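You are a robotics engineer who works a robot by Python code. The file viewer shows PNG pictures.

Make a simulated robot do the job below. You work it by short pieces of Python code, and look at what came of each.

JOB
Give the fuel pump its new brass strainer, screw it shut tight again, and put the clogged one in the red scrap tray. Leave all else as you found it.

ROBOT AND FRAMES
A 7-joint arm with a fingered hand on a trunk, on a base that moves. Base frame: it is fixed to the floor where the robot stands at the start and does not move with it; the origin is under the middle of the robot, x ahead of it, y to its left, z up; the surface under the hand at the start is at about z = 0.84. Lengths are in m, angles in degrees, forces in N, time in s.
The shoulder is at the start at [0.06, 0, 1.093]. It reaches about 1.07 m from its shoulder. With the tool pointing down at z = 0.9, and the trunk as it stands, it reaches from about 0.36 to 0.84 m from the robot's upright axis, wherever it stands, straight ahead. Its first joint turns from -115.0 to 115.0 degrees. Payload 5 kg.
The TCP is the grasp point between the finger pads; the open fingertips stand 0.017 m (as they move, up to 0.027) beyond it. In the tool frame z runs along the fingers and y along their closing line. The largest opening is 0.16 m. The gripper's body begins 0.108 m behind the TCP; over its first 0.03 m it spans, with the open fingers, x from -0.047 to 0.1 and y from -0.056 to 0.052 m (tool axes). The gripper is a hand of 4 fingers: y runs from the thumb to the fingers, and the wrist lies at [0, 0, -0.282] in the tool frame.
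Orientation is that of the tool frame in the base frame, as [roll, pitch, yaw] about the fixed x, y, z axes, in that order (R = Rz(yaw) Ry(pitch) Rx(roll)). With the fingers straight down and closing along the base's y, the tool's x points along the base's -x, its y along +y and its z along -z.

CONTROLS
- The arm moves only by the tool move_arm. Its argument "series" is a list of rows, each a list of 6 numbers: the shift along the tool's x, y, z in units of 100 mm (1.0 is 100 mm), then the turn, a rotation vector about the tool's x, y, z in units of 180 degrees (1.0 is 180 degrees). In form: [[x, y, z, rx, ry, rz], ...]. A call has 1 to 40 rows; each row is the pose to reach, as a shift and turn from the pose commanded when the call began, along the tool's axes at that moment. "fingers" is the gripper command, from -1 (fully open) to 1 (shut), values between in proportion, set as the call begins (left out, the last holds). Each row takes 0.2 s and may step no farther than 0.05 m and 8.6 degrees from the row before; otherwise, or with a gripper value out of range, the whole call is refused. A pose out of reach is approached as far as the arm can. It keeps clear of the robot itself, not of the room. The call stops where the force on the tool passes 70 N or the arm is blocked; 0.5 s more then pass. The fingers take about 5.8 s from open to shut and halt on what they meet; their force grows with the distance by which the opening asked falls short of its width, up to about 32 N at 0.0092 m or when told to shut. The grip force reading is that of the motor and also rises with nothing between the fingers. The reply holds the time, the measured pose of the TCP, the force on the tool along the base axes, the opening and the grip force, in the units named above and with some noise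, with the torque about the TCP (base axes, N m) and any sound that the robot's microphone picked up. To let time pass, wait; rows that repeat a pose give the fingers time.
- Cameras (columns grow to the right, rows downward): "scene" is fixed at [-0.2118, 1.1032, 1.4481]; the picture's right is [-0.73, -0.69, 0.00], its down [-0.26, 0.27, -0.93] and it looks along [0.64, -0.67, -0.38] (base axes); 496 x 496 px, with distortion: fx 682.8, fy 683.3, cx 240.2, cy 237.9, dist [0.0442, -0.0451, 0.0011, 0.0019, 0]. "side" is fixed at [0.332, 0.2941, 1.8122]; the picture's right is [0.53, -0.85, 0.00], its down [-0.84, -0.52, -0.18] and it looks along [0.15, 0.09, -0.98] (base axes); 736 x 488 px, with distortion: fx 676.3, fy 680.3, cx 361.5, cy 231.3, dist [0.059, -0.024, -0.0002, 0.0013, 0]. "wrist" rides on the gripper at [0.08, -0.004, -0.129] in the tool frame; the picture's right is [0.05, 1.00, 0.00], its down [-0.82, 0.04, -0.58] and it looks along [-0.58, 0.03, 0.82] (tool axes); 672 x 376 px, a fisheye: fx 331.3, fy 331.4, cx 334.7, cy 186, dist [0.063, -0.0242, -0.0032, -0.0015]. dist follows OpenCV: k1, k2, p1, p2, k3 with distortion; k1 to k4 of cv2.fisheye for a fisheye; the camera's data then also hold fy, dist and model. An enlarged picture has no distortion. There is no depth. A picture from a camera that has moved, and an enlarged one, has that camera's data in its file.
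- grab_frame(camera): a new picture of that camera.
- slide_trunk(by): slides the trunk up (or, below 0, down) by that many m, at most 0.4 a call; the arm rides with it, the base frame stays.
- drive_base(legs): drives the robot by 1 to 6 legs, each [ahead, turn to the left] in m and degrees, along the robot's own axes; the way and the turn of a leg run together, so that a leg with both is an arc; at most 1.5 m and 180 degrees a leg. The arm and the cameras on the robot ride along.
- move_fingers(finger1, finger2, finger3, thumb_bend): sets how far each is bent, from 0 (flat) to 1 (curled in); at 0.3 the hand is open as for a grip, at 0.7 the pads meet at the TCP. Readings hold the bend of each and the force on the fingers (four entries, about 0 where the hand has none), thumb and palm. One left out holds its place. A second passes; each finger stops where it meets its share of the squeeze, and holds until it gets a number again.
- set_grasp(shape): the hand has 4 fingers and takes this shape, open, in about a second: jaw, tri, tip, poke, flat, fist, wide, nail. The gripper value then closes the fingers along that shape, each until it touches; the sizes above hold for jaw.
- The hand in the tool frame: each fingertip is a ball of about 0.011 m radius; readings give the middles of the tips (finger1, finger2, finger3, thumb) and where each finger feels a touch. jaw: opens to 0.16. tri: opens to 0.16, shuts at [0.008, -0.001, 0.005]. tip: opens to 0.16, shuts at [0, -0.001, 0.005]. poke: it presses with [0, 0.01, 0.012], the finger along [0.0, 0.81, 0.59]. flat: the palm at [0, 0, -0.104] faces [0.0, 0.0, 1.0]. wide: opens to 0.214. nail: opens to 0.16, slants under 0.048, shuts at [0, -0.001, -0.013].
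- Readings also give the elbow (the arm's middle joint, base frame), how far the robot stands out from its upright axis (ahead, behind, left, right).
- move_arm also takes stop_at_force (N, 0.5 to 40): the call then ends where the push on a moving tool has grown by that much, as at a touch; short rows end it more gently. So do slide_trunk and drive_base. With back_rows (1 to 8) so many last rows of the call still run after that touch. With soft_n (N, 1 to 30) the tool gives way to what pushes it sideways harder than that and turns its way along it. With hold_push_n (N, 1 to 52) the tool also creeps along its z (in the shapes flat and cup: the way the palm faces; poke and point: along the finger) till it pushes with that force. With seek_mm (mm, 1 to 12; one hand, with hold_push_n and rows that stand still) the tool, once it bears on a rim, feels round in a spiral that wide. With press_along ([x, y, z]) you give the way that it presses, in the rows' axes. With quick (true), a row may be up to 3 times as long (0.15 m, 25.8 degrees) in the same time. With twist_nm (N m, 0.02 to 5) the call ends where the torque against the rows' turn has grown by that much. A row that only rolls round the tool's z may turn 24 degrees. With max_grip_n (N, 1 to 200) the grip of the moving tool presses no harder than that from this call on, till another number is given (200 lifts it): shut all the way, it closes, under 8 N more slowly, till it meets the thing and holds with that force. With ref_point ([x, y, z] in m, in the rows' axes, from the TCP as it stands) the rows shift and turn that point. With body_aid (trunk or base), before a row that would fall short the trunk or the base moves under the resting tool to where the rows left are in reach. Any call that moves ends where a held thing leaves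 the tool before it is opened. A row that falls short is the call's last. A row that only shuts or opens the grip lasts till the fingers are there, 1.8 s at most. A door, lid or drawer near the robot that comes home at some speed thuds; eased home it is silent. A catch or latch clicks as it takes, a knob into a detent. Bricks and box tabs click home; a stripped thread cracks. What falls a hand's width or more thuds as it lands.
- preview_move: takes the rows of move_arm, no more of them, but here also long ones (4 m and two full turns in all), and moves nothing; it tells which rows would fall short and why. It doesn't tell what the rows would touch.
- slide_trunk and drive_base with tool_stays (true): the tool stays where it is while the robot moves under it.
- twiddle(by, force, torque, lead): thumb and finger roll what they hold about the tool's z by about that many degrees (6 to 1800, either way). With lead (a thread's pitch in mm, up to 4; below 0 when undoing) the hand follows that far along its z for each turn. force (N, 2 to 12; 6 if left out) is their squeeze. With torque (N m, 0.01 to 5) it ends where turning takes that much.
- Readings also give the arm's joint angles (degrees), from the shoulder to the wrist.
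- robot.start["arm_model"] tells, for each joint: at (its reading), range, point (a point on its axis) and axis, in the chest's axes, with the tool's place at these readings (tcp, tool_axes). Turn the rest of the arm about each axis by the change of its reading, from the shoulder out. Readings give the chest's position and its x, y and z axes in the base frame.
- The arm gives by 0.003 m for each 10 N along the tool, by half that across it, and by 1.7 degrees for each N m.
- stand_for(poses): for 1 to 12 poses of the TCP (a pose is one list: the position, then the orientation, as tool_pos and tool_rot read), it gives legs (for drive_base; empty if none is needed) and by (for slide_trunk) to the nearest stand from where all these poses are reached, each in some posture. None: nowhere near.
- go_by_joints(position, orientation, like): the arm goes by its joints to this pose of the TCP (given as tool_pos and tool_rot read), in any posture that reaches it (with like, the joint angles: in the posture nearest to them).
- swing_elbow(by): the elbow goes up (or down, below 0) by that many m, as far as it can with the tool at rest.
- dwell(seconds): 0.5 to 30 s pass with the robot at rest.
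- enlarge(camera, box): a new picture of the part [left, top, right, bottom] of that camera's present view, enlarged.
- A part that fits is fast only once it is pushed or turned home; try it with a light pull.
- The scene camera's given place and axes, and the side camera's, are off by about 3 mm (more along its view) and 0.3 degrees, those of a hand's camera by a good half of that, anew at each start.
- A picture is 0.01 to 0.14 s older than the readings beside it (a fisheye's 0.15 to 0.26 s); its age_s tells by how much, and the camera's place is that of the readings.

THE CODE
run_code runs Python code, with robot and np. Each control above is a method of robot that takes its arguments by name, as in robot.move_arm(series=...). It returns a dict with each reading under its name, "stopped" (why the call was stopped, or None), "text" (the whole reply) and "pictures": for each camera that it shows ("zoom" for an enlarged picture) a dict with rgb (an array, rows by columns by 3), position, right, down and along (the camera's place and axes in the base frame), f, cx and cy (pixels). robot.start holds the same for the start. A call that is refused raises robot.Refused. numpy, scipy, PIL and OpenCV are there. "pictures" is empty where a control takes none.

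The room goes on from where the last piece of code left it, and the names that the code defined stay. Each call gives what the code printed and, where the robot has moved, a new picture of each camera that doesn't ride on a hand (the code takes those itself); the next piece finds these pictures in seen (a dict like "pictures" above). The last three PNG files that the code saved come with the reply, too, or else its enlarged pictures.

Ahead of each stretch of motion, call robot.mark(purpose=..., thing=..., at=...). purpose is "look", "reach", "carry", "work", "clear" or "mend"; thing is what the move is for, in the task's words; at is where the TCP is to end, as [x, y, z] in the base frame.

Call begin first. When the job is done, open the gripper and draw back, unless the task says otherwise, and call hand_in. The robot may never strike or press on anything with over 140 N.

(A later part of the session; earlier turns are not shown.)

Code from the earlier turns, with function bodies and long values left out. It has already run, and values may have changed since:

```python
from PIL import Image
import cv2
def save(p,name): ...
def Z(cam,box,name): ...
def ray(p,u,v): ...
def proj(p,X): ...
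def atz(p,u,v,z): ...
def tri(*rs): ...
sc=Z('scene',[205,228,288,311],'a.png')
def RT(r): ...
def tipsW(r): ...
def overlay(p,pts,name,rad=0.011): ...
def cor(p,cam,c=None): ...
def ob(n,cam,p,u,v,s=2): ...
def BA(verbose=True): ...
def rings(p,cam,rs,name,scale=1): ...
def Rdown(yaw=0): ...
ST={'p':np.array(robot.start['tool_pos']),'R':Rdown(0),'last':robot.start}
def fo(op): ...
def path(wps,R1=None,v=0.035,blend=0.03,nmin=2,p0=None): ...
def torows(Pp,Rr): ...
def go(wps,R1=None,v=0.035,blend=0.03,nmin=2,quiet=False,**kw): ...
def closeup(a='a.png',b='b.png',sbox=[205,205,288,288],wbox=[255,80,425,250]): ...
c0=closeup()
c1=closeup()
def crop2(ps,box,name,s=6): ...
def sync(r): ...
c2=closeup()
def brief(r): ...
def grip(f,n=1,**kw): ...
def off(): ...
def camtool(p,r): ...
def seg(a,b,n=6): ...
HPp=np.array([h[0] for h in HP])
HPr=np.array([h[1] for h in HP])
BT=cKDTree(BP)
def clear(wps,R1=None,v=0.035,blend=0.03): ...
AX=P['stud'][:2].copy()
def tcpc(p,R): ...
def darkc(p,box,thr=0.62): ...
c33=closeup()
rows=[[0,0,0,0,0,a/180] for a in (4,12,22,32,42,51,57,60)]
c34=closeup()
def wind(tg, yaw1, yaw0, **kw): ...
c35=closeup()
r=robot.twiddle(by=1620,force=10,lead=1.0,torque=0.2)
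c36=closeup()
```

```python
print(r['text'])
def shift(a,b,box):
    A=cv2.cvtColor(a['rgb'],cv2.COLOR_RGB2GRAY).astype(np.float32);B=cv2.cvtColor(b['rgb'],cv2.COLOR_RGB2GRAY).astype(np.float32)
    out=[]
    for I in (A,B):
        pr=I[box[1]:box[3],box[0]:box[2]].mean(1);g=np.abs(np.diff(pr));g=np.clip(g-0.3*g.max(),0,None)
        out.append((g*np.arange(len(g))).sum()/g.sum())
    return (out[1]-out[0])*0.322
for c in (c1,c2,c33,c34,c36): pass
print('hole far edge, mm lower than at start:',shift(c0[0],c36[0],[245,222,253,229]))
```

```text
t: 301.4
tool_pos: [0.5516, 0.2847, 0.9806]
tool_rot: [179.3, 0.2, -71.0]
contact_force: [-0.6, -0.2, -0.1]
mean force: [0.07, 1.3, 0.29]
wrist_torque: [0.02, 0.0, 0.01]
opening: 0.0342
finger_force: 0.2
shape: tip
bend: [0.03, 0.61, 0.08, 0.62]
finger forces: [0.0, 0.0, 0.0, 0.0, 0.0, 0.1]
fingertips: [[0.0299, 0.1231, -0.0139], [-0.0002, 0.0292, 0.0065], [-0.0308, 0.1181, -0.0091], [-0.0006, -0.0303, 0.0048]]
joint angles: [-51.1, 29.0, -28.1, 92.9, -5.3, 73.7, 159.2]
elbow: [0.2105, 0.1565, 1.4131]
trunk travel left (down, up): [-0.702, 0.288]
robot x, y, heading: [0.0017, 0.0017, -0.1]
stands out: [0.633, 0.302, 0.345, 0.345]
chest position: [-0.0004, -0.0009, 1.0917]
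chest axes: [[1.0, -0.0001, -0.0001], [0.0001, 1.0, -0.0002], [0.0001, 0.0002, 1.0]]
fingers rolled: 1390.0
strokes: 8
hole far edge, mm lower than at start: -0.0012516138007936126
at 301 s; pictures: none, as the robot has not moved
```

```python
robot.mark(purpose='work',thing='brass nut of the fuel pump',at=[float(AX[0]),float(AX[1]),0.980])
print(tcpc(c36[1],Rdown(109)))
print([(y,round((BT.query(np.array([AX[0],AX[1],0.98])+HPp@Rdown(y).T)[0]-HPr).min(),3)) for y in range(110,200,20)])
r=wind(np.array([0.5506,0.2840,0.9805]),170,109)
print(r['joint angles'],tcpc(robot.grab_frame(camera='wrist')['pictures']['wrist'],Rdown(170)))
r=grip(1,max_grip_n=18)
c37=closeup()
```

```text
[0.5518 0.2853 0.9794]
[(110, np.float64(0.088)), (130, np.float64(0.093)), (150, np.float64(0.102)), (170, np.float64(0.108)), (190, np.float64(0.093))]
{'t': 303.1, 'tool_pos': [0.5492, 0.2843, 0.9808], 'tool_rot': [179.8, 0.0, -10.1], 'contact_force': [-0.1, 0.4, -1.0], 'wrist_torque': [0.0, -0.02, 0.01], 'opening': 0.0342, 'finger_force': 0.0, 'finger forces': [0.1, 0.0, 0.0, 0.0, 0.1, 0.0], 'fingertips': [[0.0293, 0.1233, -0.0149], [-0.0002, 0.0292, 0.0065], [-0.03, 0.1246, -0.0155], [-0.0006, -0.0303, 0.0048]], 'stopped': None}
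[-42.0, 26.7, -15.4, 93.8, -11.9, 71.2, 104.7] [0.5505 0.2855 0.9804]
{'t': 304.6, 'tool_pos': [0.5495, 0.2847, 0.9817], 'tool_rot': [179.5, -0.1, -10.1], 'contact_force': [-0.2, 0.9, 1.6], 'mean force': [0.28, -0.11, 1.49], 'wrist_torque': [-0.25, 0.06, 0.01], 'opening': 0.0228, 'finger_force': 18.8, 'finger forces': [0.1, 18.6, 0.1, 0.1, 18.8, 0.1], 'fingertips': [[0.0293, 0.1093, -0.0033], [-0.0005, 0.0217, 0.0075], [-0.0299, 0.1087, -0.0027], [0.0003, -0.025, 0.0036]], 'touch': [None, [-0.001, 0.0217, 0.0179], None, [-0.0001, -0.0157, 0.0052]], 'stopped': None}
at 305 s; pictures: scene, side, a.png, b.png
```

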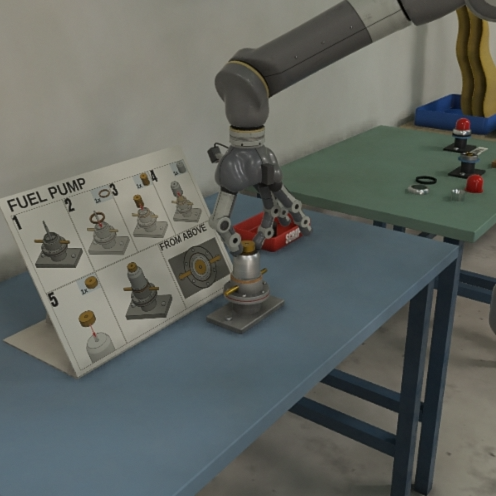

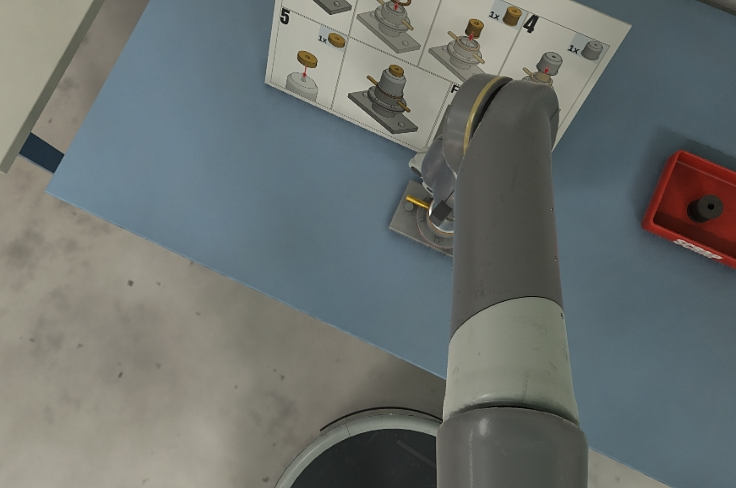

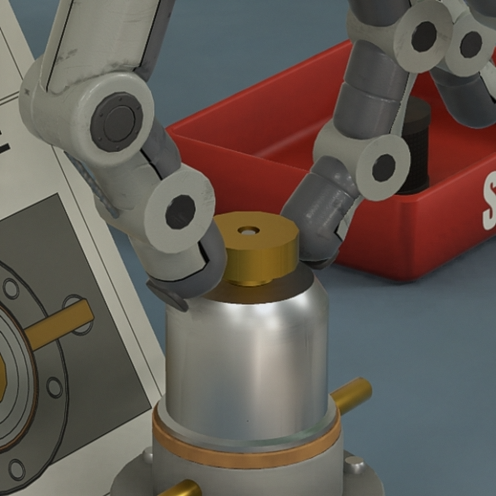

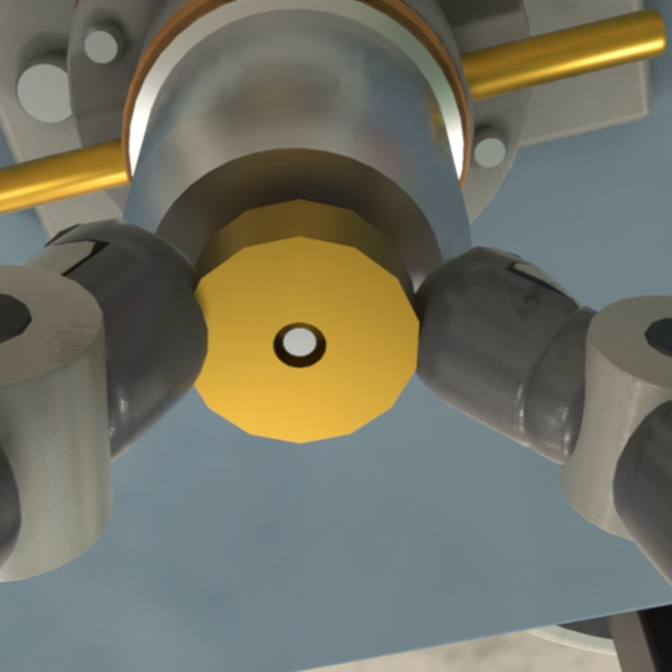

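```python
robot.mark(purpose='mend',thing='brass nut of the fuel pump',at=[float(AX[0]),float(AX[1]),0.983])
r=robot.move_arm(series=[[0,0,0,0,0,0],[0,0,0,0,0,0],[0,-0.004,-0.01,-1.2/180,0,0],[0,-0.008,-0.02,-2.5/180,0,0]],fingers=fo(0.034));brief(r)
r=grip(1,max_grip_n=16)
c38=closeup()
```

```text
{'t': 306.5, 'tool_pos': [0.55, 0.2839, 0.9844], 'tool_rot': [177.5, -0.3, -10.1], 'contact_force': [0.7, -1.5, -0.5], 'wrist_torque': [0.01, 0.0, -0.01], 'opening': 0.0324, 'finger_force': 0.1, 'finger forces': [0.1, 0.1, 0.0, 0.0, 0.0, 0.1], 'fingertips': [[0.0303, 0.1246, -0.0138], [0.0001, 0.0268, 0.008], [-0.0303, 0.1236, -0.0139], [0.0001, -0.0305, 0.0036]], 'stopped': None}
{'t': 307.8, 'tool_pos': [0.5489, 0.2847, 0.9836], 'tool_rot': [177.5, -0.3, -10.1], 'contact_force': [0.6, 0.4, -0.4], 'mean force': [-0.15, 0.35, 0.24], 'wrist_torque': [-0.04, 0.01, 0.05], 'opening': 0.0214, 'finger_force': 16.0, 'finger forces': [0.0, 15.3, 0.0, 0.1, 15.7, 0.0], 'fingertips': [[0.0298, 0.1086, -0.0031], [0.0, 0.0209, 0.006], [-0.0302, 0.1092, -0.0024], [0.0003, -0.0245, 0.0032]], 'touch': [None, [-0.0006, 0.0129, 0.0058], None, [0.0003, -0.0156, 0.0038]], 'stopped': None}
at 308 s; pictures: scene, side, a.png, b.png
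```

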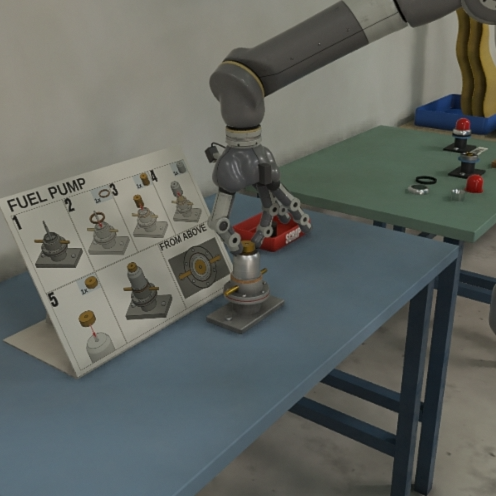

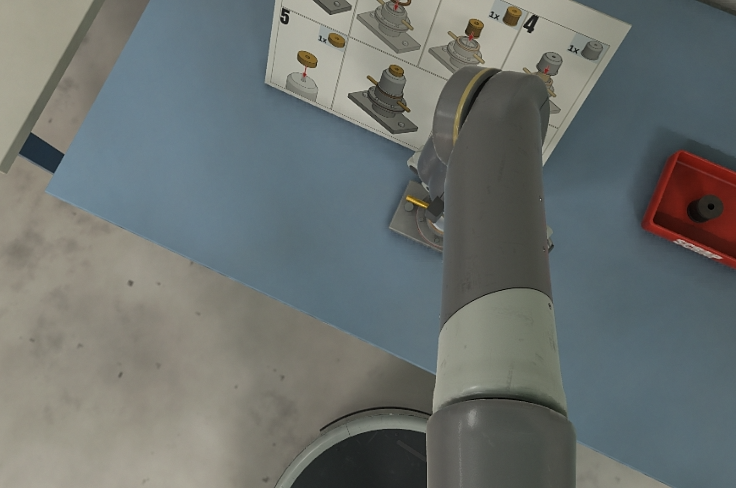

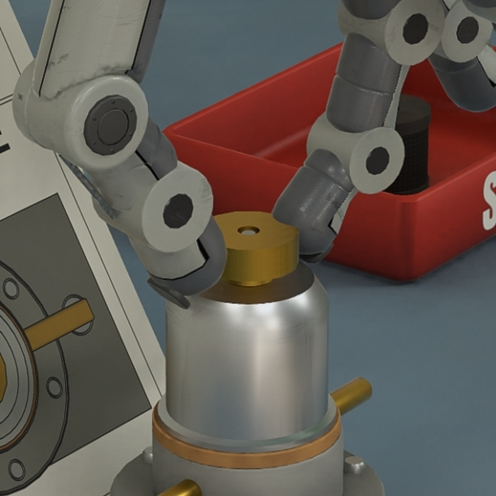

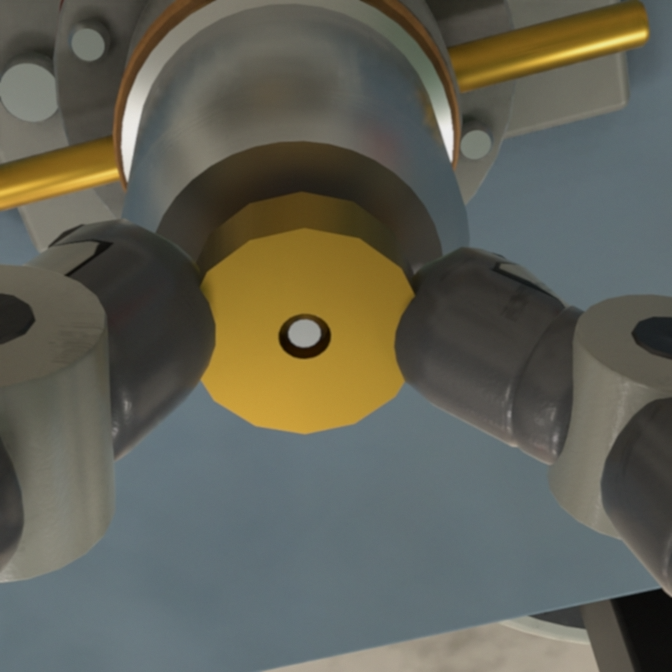

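```python
robot.mark(purpose='work',thing='brass nut of the fuel pump',at=[float(AX[0]),float(AX[1]),0.983])
ax=RT(r).T@np.array([0,0,-1.])
rows=[[0,0,0]+[float(x) for x in ax*a/180] for a in np.arange(1.5,48.1,1.5)]
r=robot.move_arm(series=rows,twist_nm=0.3);brief(r);sync(r)
c39=closeup()
crop2([c38[0],c39[0]],[190,190,310,310],'c.png',5)
```

```text
{'t': 315.6, 'tool_pos': [0.5486, 0.2852, 0.9834], 'tool_rot': [177.4, -0.5, -57.5], 'contact_force': [-0.1, -1.2, -0.4], 'wrist_torque': [0.01, -0.02, 0.31], 'opening': 0.0214, 'finger_force': 15.5, 'finger forces': [0.0, 17.5, 0.1, 0.1, 17.3, 0.0], 'fingertips': [[0.0301, 0.0944, 0.0054], [0.0, 0.0209, 0.006], [-0.0304, 0.0951, 0.0049], [0.0003, -0.0245, 0.0032]], 'touch': [None, [-0.0007, 0.0125, 0.0069], None, [0.0008, -0.0153, 0.0047]], 'stopped': None}
at 316 s; pictures: scene, side, a.png, b.png, c.png
```

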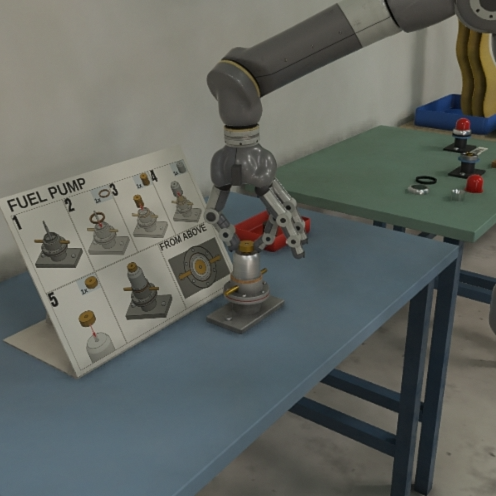

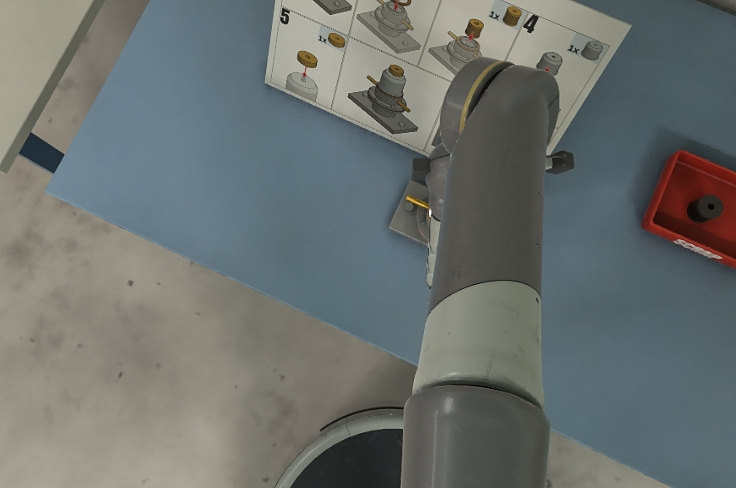

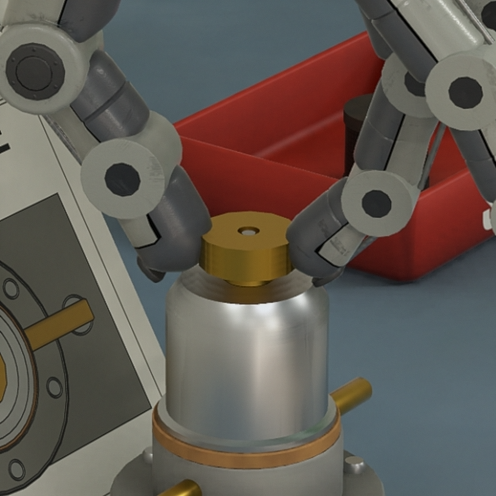

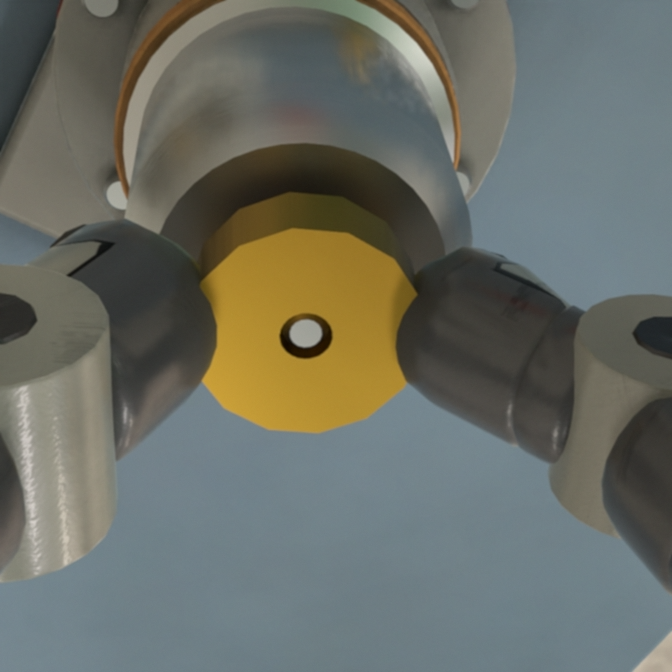

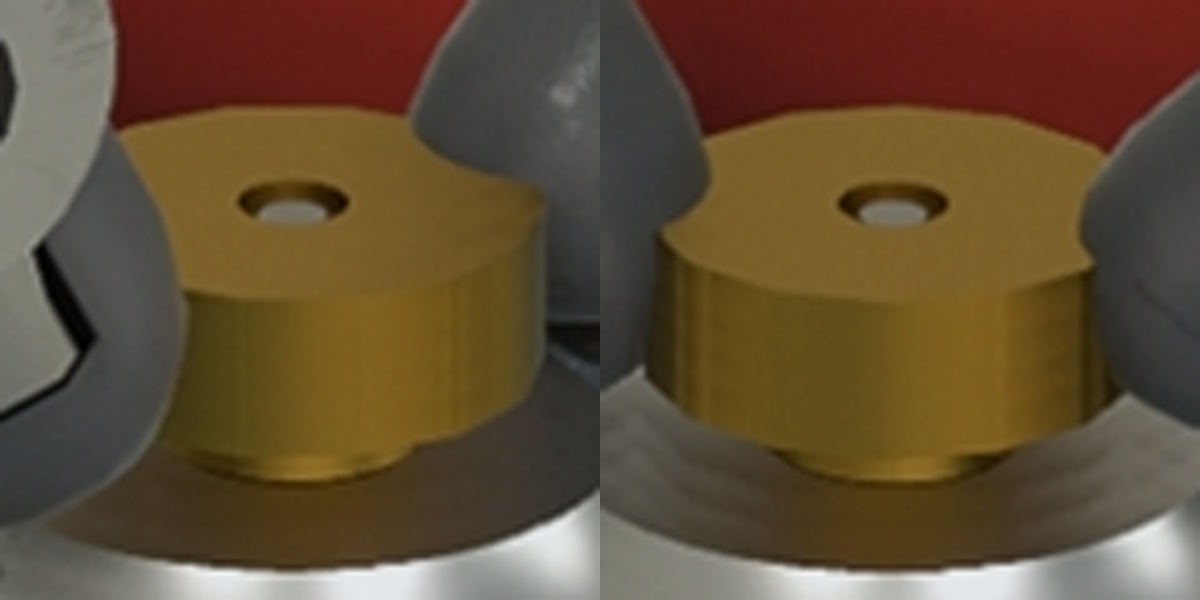

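```python
for nm,c in (('c36',c36),('c38',c38),('c39',c39)):
    print(nm,[round(float(shift(c0[0],c[0],b)),3) for b in ([245,222,253,229],[240,245,256,255],[244,283,254,290])])
print(r['text'])
```

```text
c36 [-0.001, 0.023, 0.0]
c38 [0.009, 0.03, 0.0]
c39 [0.08, 0.202, 0.0]
t: 315.6
tool_pos: [0.5486, 0.2852, 0.9834]
tool_rot: [177.4, -0.5, -57.5]
contact_force: [-0.1, -1.2, -0.4]
wrist_torque: [0.01, -0.02, 0.31]
opening: 0.0214
finger_force: 15.5
shape: tip
bend: [0.27, 0.65, 0.27, 0.64]
finger forces: [0.0, 17.5, 0.1, 0.1, 17.3, 0.0]
fingertips: [[0.0301, 0.0944, 0.0054], [0.0, 0.0209, 0.006], [-0.0304, 0.0951, 0.0049], [0.0003, -0.0245, 0.0032]]
touch: [-, [-0.0007, 0.0125, 0.0069], -, [0.0008, -0.0153, 0.0047]]
joint angles: [-49.5, 29.8, -25.8, 90.7, -8.7, 77.1, 146.4]
elbow: [0.2185, 0.1582, 1.4106]
joints allow a turn about the tool's z of: [110.0, -350.0]
trunk travel left (down, up): [-0.702, 0.288]
robot x, y, heading: [0.0017, 0.0017, -0.1]
stands out: [0.625, 0.302, 0.355, 0.345]
chest position: [-0.0004, -0.001, 1.0917]
chest axes: [[1.0, 0.0, -0.0001], [0.0, 1.0, -0.0001], [0.0001, 0.0001, 1.0]]
at 316 s; pictures: none, as the robot has not moved
```

```python
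robot.mark(purpose='clear',thing='fuel pump',at=[0.51,0.12,1.10])
r=grip(fo(0.05));sync(r);p=ST['p']
wp=[[p[0],p[1],1.08],[0.51,0.12,1.10]]
d=clear(wp,Rdown(150),0.032,0.05)
r=go(wp,Rdown(150),0.032,0.05,fingers=fo(0.11))
f1=Z('scene',[205,228,288,311],'a.png')
f2=robot.enlarge(camera='scene',box=[228,190,318,280])['pictures']['zoom']
Image.fromarray(np.hstack([sc['rgb'],f1['rgb']])).save('a.png')
save(f2,'b.png')
f3=Z('side',[387,172,510,254],'c.png')
```

```text
{'t': 317.1, 'tool_pos': [0.549, 0.2849, 0.9835], 'tool_rot': [177.2, -0.5, -57.9], 'contact_force': [0.3, -0.6, 0.5], 'mean force': [0.1, -0.1, 0.3], 'wrist_torque': [-0.01, -0.02, 0.01], 'opening': 0.0492, 'finger_force': 0.0, 'finger forces': [0.0, 0.0, 0.1, 0.0, 0.1, 0.0], 'fingertips': [[0.0303, 0.1237, -0.0133], [0.0008, 0.0361, 0.0065], [-0.0295, 0.1235, -0.0136], [-0.0005, -0.0373, 0.0043]], 'stopped': None}
rows 12 board 0.095 stud 0.024
every row is in reach
fingertips at the last pose, as now bent (base frame): [[0.473, -0.003, 1.112], [0.491, 0.088, 1.092], [0.421, 0.027, 1.112], [0.529, 0.152, 1.095]]
{'t': 319.9, 'tool_pos': [0.5096, 0.1201, 1.0984], 'tool_rot': [-179.5, 0.2, -30.5], 'contact_force': [0.9, 0.8, -0.8], 'wrist_torque': [-0.02, -0.01, 0.02], 'opening': 0.1095, 'finger_force': 0.0, 'finger forces': [0.0, 0.0, 0.1, 0.0, 0.1, 0.1], 'fingertips': [[0.0299, 0.1237, -0.0141], [-0.0002, 0.0652, 0.0062], [-0.0298, 0.1228, -0.0128], [0.0, -0.0682, 0.0038]], 'stopped': None}
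cmd [0.51 0.12 1.1 ] meas-cmd mm [-0.4  0.1 -1.6]
at 320 s; pictures: scene, side, a.png, b.png, c.png
```

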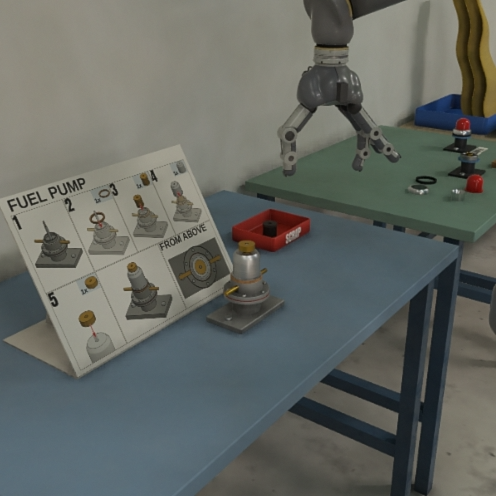

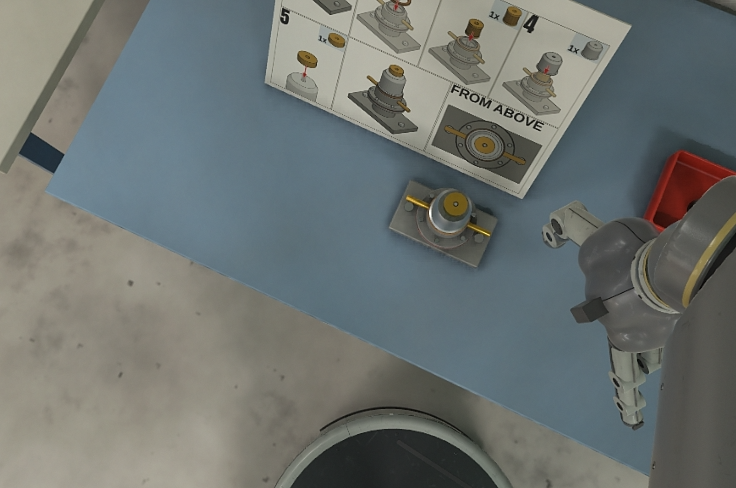

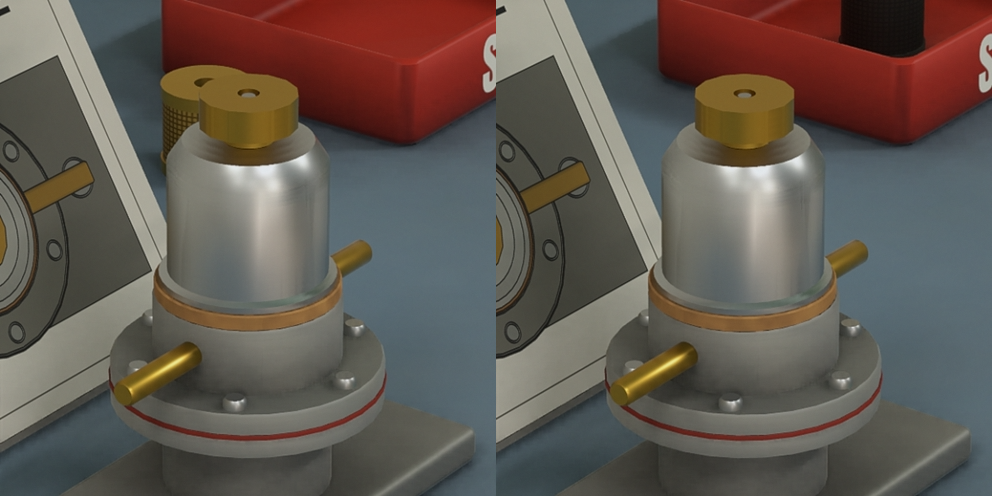

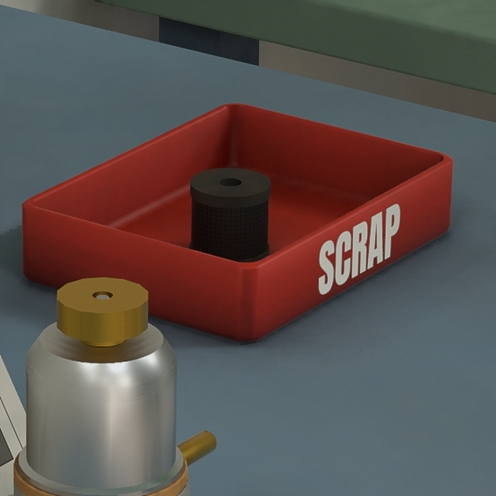

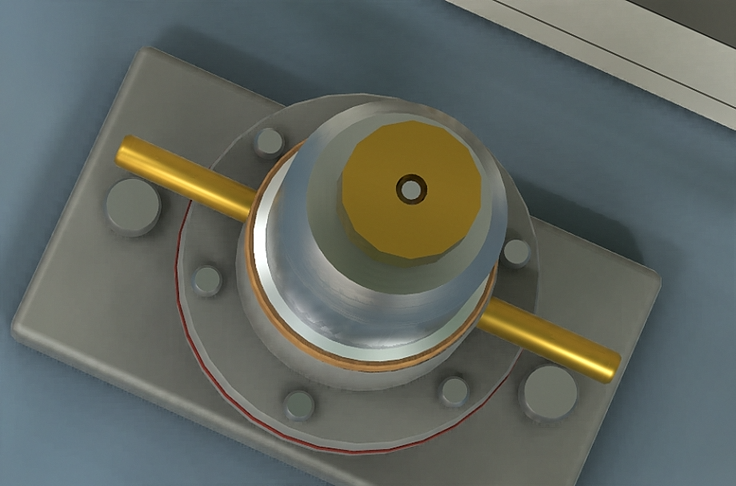

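Request:
hand_in()

```text
Handed in.
```

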